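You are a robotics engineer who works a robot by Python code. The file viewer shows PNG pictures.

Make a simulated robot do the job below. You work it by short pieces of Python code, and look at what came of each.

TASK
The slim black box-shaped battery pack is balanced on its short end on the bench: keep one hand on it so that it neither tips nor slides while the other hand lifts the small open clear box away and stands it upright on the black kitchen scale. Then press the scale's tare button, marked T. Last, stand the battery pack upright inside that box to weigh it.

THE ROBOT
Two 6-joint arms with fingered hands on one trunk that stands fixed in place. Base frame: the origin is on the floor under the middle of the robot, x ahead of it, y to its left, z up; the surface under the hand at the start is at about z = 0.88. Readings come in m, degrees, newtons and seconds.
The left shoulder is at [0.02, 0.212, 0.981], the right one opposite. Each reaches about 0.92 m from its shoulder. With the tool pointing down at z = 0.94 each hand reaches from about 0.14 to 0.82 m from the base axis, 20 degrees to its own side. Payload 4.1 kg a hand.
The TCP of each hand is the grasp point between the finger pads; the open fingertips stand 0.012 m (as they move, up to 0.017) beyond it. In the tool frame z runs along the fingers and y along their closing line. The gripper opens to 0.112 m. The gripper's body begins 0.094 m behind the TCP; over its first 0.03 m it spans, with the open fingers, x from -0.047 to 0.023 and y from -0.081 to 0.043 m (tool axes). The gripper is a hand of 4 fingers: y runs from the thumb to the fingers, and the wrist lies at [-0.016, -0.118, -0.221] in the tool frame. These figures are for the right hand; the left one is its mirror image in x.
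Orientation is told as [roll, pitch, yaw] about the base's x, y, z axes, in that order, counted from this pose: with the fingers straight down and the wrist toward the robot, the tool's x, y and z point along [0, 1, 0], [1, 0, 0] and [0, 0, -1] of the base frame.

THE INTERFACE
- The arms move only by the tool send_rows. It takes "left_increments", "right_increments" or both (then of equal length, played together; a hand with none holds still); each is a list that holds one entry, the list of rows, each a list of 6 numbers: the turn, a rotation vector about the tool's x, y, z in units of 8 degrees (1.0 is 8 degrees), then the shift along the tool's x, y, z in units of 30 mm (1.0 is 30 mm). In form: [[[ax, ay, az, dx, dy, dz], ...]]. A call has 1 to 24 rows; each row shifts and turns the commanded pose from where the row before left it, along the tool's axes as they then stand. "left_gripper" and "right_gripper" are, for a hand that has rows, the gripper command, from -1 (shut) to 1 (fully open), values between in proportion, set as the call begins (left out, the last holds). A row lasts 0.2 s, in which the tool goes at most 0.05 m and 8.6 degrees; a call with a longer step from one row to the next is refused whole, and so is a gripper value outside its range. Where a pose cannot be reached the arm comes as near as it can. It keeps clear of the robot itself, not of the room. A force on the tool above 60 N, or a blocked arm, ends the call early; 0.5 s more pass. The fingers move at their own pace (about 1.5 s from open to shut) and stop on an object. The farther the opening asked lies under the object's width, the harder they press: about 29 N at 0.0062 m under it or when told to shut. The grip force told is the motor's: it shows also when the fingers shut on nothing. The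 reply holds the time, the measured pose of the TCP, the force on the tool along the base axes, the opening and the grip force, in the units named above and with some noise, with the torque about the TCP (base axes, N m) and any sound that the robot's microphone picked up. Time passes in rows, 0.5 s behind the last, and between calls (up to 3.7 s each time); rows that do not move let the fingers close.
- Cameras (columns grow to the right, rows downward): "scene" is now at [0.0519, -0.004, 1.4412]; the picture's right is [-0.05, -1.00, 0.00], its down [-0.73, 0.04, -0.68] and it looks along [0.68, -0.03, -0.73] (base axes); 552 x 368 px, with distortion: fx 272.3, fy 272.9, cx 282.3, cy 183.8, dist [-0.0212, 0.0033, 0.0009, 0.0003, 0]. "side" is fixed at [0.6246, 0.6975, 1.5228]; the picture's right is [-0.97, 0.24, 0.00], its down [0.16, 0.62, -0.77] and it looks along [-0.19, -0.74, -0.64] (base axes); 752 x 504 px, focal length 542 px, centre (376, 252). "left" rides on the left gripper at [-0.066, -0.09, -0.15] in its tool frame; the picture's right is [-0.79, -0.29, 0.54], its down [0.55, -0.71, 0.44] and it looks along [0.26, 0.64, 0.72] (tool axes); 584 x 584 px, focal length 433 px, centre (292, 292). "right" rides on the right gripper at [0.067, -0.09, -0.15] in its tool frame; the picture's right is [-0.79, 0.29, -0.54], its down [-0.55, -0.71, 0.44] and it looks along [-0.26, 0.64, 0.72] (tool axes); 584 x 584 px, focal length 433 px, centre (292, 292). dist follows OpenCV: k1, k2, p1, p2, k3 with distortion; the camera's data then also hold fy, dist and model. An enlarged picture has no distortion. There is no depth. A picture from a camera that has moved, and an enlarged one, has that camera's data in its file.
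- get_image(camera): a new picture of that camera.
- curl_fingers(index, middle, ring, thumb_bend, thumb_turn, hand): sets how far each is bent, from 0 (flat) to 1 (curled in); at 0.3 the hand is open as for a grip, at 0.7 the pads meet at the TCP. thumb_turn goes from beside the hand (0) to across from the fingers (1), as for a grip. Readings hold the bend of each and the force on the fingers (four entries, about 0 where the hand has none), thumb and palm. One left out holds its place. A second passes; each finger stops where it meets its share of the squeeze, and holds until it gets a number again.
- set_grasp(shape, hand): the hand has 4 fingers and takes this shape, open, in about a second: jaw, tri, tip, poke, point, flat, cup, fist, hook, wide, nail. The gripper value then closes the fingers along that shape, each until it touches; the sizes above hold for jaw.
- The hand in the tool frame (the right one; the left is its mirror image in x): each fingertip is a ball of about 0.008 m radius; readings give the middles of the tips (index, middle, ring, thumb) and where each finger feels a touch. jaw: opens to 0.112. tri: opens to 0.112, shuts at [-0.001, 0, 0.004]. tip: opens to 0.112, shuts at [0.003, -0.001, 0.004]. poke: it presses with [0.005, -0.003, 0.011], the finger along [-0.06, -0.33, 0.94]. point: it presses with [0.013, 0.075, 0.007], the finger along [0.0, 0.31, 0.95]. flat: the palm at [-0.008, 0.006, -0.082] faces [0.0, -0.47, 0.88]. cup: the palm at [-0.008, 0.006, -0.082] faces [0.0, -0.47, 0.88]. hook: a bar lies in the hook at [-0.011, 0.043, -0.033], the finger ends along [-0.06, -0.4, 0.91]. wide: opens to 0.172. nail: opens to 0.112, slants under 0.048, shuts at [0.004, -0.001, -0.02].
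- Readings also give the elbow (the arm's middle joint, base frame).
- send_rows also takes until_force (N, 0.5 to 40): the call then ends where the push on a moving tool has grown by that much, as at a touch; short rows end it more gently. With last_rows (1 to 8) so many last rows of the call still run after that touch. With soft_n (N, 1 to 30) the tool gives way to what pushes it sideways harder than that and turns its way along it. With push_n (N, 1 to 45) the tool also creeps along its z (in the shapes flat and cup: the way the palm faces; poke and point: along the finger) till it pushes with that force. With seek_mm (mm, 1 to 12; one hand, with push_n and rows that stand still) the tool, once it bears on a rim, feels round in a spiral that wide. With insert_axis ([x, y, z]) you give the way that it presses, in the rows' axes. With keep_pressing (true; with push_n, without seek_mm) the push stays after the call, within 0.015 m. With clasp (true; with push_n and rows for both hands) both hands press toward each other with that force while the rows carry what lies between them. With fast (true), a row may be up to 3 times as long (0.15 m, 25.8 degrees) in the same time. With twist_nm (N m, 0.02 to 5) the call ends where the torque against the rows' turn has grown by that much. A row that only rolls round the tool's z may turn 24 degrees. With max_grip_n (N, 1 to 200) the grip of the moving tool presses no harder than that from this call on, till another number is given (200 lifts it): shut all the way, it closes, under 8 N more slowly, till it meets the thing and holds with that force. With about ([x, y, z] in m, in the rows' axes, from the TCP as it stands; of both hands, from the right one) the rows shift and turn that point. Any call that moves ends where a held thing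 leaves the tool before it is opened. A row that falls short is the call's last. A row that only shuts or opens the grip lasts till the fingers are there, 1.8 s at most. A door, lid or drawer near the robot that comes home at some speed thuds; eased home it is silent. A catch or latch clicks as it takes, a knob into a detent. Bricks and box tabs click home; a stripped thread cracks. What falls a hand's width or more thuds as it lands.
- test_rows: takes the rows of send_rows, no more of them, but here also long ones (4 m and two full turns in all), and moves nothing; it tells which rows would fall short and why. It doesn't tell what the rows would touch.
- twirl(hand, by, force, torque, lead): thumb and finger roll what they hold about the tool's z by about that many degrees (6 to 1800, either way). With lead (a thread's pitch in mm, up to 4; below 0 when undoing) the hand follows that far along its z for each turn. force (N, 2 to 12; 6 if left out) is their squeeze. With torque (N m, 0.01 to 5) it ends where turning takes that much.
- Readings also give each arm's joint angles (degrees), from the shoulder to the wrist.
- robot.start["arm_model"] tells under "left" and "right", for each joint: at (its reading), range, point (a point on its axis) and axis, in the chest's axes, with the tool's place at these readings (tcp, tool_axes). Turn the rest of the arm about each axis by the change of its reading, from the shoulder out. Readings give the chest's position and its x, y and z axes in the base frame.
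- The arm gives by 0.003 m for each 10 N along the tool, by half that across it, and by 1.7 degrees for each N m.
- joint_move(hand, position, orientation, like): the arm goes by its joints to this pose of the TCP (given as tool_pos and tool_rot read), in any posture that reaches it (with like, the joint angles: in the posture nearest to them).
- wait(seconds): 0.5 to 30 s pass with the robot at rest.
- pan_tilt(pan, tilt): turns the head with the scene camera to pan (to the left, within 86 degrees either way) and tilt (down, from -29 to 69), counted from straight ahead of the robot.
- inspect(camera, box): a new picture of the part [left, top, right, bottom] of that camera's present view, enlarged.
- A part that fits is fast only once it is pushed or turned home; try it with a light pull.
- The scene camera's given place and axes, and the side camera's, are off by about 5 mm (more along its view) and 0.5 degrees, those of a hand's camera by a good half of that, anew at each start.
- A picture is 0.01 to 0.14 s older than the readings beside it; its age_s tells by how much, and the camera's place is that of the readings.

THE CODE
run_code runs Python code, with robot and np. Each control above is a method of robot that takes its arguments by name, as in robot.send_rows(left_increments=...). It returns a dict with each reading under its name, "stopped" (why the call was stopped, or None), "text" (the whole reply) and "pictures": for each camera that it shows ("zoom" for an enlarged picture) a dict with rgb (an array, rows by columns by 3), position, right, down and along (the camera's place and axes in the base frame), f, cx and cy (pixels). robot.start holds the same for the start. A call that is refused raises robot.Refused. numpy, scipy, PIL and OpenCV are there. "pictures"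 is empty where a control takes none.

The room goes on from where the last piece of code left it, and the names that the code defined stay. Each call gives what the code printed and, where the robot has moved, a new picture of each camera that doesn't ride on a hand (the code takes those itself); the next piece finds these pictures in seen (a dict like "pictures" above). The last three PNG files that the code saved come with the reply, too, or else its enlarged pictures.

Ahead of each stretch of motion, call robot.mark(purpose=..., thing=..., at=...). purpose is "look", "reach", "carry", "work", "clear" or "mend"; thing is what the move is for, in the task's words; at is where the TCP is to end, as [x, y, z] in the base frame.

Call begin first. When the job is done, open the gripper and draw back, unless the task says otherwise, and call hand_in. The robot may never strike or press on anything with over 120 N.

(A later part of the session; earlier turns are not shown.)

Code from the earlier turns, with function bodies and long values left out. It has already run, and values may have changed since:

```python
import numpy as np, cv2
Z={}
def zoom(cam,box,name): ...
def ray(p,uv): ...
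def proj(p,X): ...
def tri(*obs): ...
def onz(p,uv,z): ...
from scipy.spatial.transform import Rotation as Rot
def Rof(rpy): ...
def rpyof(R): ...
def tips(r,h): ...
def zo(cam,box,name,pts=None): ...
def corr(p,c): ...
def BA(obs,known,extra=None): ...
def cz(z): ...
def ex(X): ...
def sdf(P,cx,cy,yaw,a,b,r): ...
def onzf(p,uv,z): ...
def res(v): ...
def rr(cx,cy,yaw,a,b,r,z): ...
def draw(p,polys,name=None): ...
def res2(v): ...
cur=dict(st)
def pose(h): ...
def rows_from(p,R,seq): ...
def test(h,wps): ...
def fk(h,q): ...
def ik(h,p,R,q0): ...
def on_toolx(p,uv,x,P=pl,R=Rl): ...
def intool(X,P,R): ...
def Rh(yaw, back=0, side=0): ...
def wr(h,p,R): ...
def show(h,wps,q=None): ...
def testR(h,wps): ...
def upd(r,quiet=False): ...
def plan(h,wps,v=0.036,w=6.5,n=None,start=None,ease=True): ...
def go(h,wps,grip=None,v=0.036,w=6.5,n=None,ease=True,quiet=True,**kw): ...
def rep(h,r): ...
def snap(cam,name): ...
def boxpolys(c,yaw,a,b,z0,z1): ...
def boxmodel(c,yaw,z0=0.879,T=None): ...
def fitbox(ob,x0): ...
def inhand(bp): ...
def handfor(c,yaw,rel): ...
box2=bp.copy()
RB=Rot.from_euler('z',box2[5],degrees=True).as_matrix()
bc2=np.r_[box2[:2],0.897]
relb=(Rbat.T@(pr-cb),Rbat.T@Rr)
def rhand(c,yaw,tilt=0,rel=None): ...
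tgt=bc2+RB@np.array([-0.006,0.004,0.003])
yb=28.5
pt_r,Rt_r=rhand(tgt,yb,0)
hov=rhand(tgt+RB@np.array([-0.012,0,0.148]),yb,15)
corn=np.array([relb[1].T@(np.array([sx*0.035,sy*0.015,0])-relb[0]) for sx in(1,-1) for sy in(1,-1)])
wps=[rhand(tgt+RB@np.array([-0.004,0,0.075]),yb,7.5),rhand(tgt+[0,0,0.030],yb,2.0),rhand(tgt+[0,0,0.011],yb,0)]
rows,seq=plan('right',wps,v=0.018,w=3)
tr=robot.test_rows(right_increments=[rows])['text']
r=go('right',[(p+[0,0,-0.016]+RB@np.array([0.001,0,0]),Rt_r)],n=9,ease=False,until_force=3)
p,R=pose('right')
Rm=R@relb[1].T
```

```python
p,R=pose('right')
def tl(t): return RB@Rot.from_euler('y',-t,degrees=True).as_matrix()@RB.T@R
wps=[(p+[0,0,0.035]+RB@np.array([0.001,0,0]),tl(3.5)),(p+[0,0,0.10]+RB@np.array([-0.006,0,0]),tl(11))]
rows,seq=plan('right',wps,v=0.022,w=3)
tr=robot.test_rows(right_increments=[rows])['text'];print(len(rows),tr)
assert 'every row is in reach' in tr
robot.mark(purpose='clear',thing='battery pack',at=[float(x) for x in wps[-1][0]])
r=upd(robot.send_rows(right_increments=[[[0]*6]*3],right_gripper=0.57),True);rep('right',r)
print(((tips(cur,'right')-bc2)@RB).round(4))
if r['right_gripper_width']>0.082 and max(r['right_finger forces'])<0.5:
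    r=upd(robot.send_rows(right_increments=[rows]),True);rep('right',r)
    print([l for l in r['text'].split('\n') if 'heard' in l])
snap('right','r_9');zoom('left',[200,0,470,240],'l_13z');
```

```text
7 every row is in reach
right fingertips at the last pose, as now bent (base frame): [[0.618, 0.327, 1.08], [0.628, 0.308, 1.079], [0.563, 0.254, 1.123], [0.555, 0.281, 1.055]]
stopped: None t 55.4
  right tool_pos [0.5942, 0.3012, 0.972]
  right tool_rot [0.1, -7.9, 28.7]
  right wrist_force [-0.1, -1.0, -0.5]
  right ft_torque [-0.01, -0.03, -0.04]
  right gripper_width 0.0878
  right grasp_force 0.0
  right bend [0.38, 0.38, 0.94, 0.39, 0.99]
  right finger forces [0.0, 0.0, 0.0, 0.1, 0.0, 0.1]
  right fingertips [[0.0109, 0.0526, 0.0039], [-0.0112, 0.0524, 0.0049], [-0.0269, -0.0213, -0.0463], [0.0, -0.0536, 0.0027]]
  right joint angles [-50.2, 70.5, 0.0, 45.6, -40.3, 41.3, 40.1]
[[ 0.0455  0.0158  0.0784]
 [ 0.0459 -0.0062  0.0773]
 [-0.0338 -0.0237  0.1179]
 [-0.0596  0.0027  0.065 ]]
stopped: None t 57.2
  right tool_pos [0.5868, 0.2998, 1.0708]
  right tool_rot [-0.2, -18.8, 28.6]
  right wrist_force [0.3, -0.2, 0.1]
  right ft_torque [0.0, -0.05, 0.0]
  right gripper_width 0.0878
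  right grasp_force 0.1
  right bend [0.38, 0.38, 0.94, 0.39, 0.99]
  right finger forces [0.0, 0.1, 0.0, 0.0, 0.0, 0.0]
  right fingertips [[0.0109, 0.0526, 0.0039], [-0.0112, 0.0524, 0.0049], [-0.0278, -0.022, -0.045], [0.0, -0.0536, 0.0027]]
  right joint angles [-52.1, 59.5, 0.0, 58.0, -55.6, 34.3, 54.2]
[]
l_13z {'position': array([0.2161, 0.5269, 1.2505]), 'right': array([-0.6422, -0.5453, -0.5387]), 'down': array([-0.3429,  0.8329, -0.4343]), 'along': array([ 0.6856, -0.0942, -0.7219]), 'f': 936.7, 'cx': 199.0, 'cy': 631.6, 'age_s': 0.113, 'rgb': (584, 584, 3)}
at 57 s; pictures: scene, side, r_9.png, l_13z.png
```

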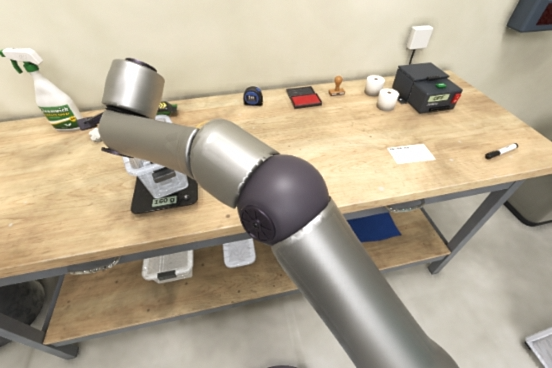

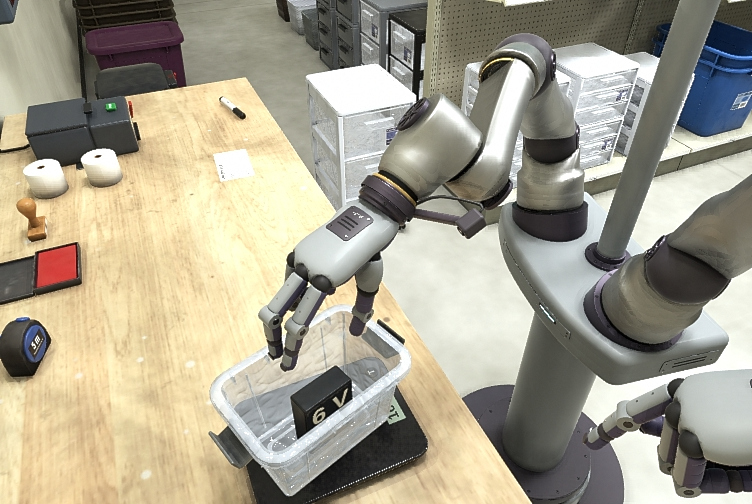

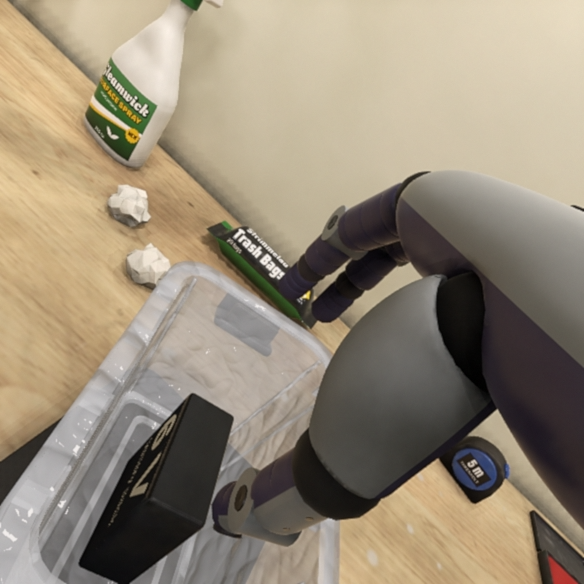

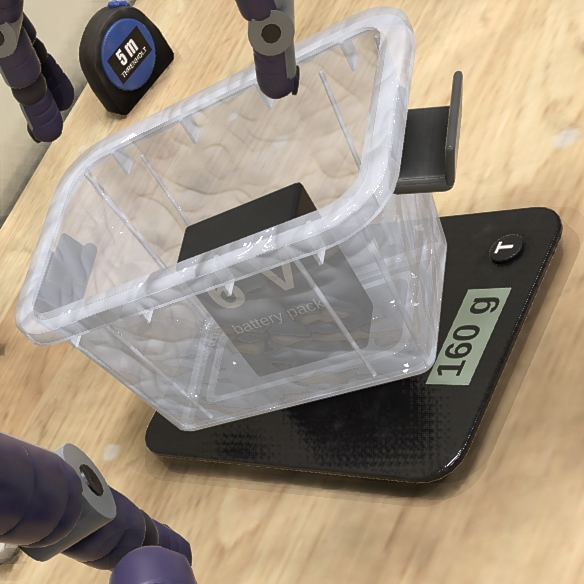

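```python
p,R=pose('right')
end=np.array([0.48,0.0,1.15])
wps=[(p+[-0.025,-0.04,0.04],R),(end,Rh(18,10))]
rows,seq=plan('right',wps,v=0.04,w=5)
tr=robot.test_rows(right_increments=[rows])['text'];print(len(rows),tr)
assert 'every row is in reach' in tr
robot.mark(purpose='clear',thing='battery pack',at=[float(x) for x in end])
r=upd(robot.send_rows(right_increments=[rows],right_gripper=1),True);print(r['stopped'],r['right_tool_pos'],r['right_gripper_width'])
robot.mark(purpose='clear',thing='tare button T',at=[float(x) for x in cur['left_tool_pos']])
r=upd(robot.set_grasp(shape='jaw',hand='left'),True);print(r['stopped'],r['left_gripper_width'])
zoom('scene',[100,100,220,225],'s_end');zoom('side',[190,280,450,504],'d_end');zoom('left',[200,0,470,240],'l_end')
print(np.abs(np.asarray(Z['l_end']['rgb']).astype(float)-np.asarray(Z['l_13z']['rgb'])).mean())
```

```text
11 every row is in reach
right fingertips at the last pose, as now bent (base frame): [[0.528, 0.025, 1.156], [0.535, 0.005, 1.155], [0.462, -0.036, 1.192], [0.433, -0.017, 1.139]]
None [0.4807, -0.0024, 1.1501] 0.1078
None 0.1053
s_end {'position': array([ 0.0519, -0.004 ,  1.4412]), 'right': array([-0.0481, -0.9988,  0.    ]), 'down': array([-0.7312,  0.0352, -0.6812]), 'along': array([ 0.6805, -0.0328, -0.7321]), 'f': 804.0, 'cx': 640.5, 'cy': 250.0, 'age_s': 0.121, 'rgb': (372, 552, 3)}
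d_end {'position': array([0.6246, 0.6975, 1.5228]), 'right': array([-0.9696,  0.2446,  0.    ]), 'down': array([ 0.1572,  0.6231, -0.7662]), 'along': array([-0.1874, -0.7429, -0.6427]), 'f': 1218.9, 'cx': 502.0, 'cy': -63.0, 'age_s': 0.094, 'rgb': (504, 752, 3)}
l_end {'position': array([0.2161, 0.5269, 1.2505]), 'right': array([-0.6422, -0.5453, -0.5387]), 'down': array([-0.3429,  0.833 , -0.4343]), 'along': array([ 0.6856, -0.0941, -0.7219]), 'f': 936.7, 'cx': 199.0, 'cy': 631.6, 'age_s': 0.121, 'rgb': (584, 584, 3)}
14.153317930193282
at 63 s; pictures: scene, side, s_end.png, d_end.png, l_end.png
```

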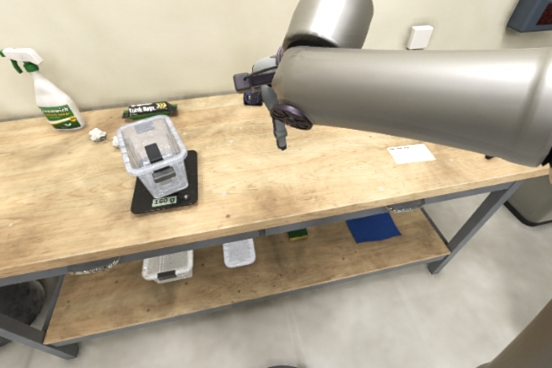

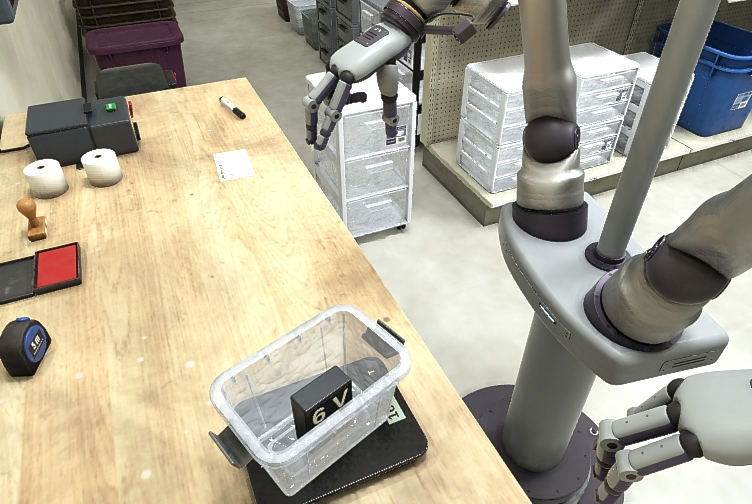

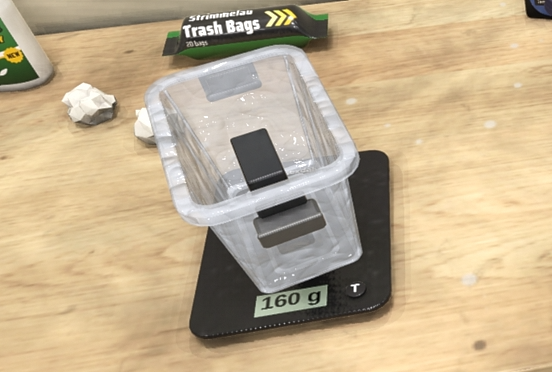

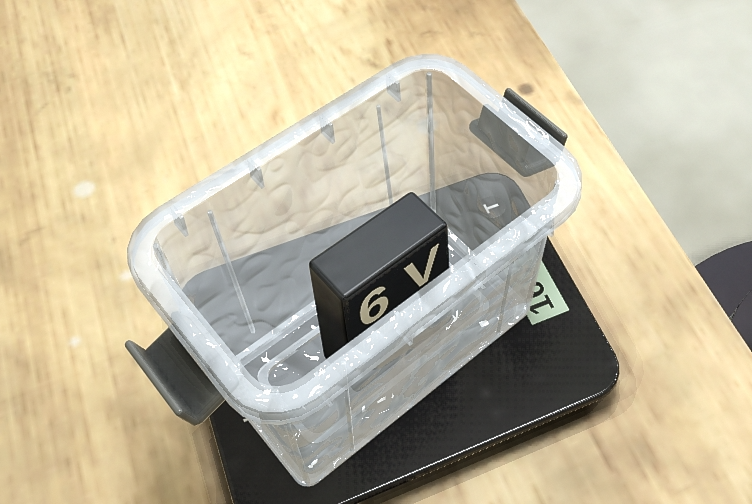

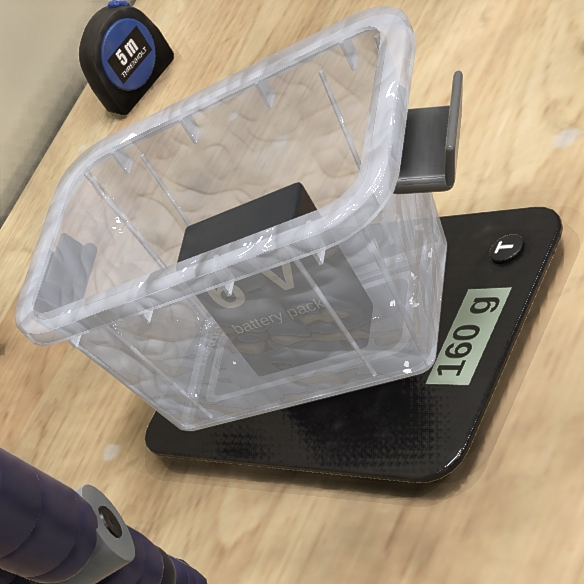

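Request:
hand_in()

```text
Handed in.
```

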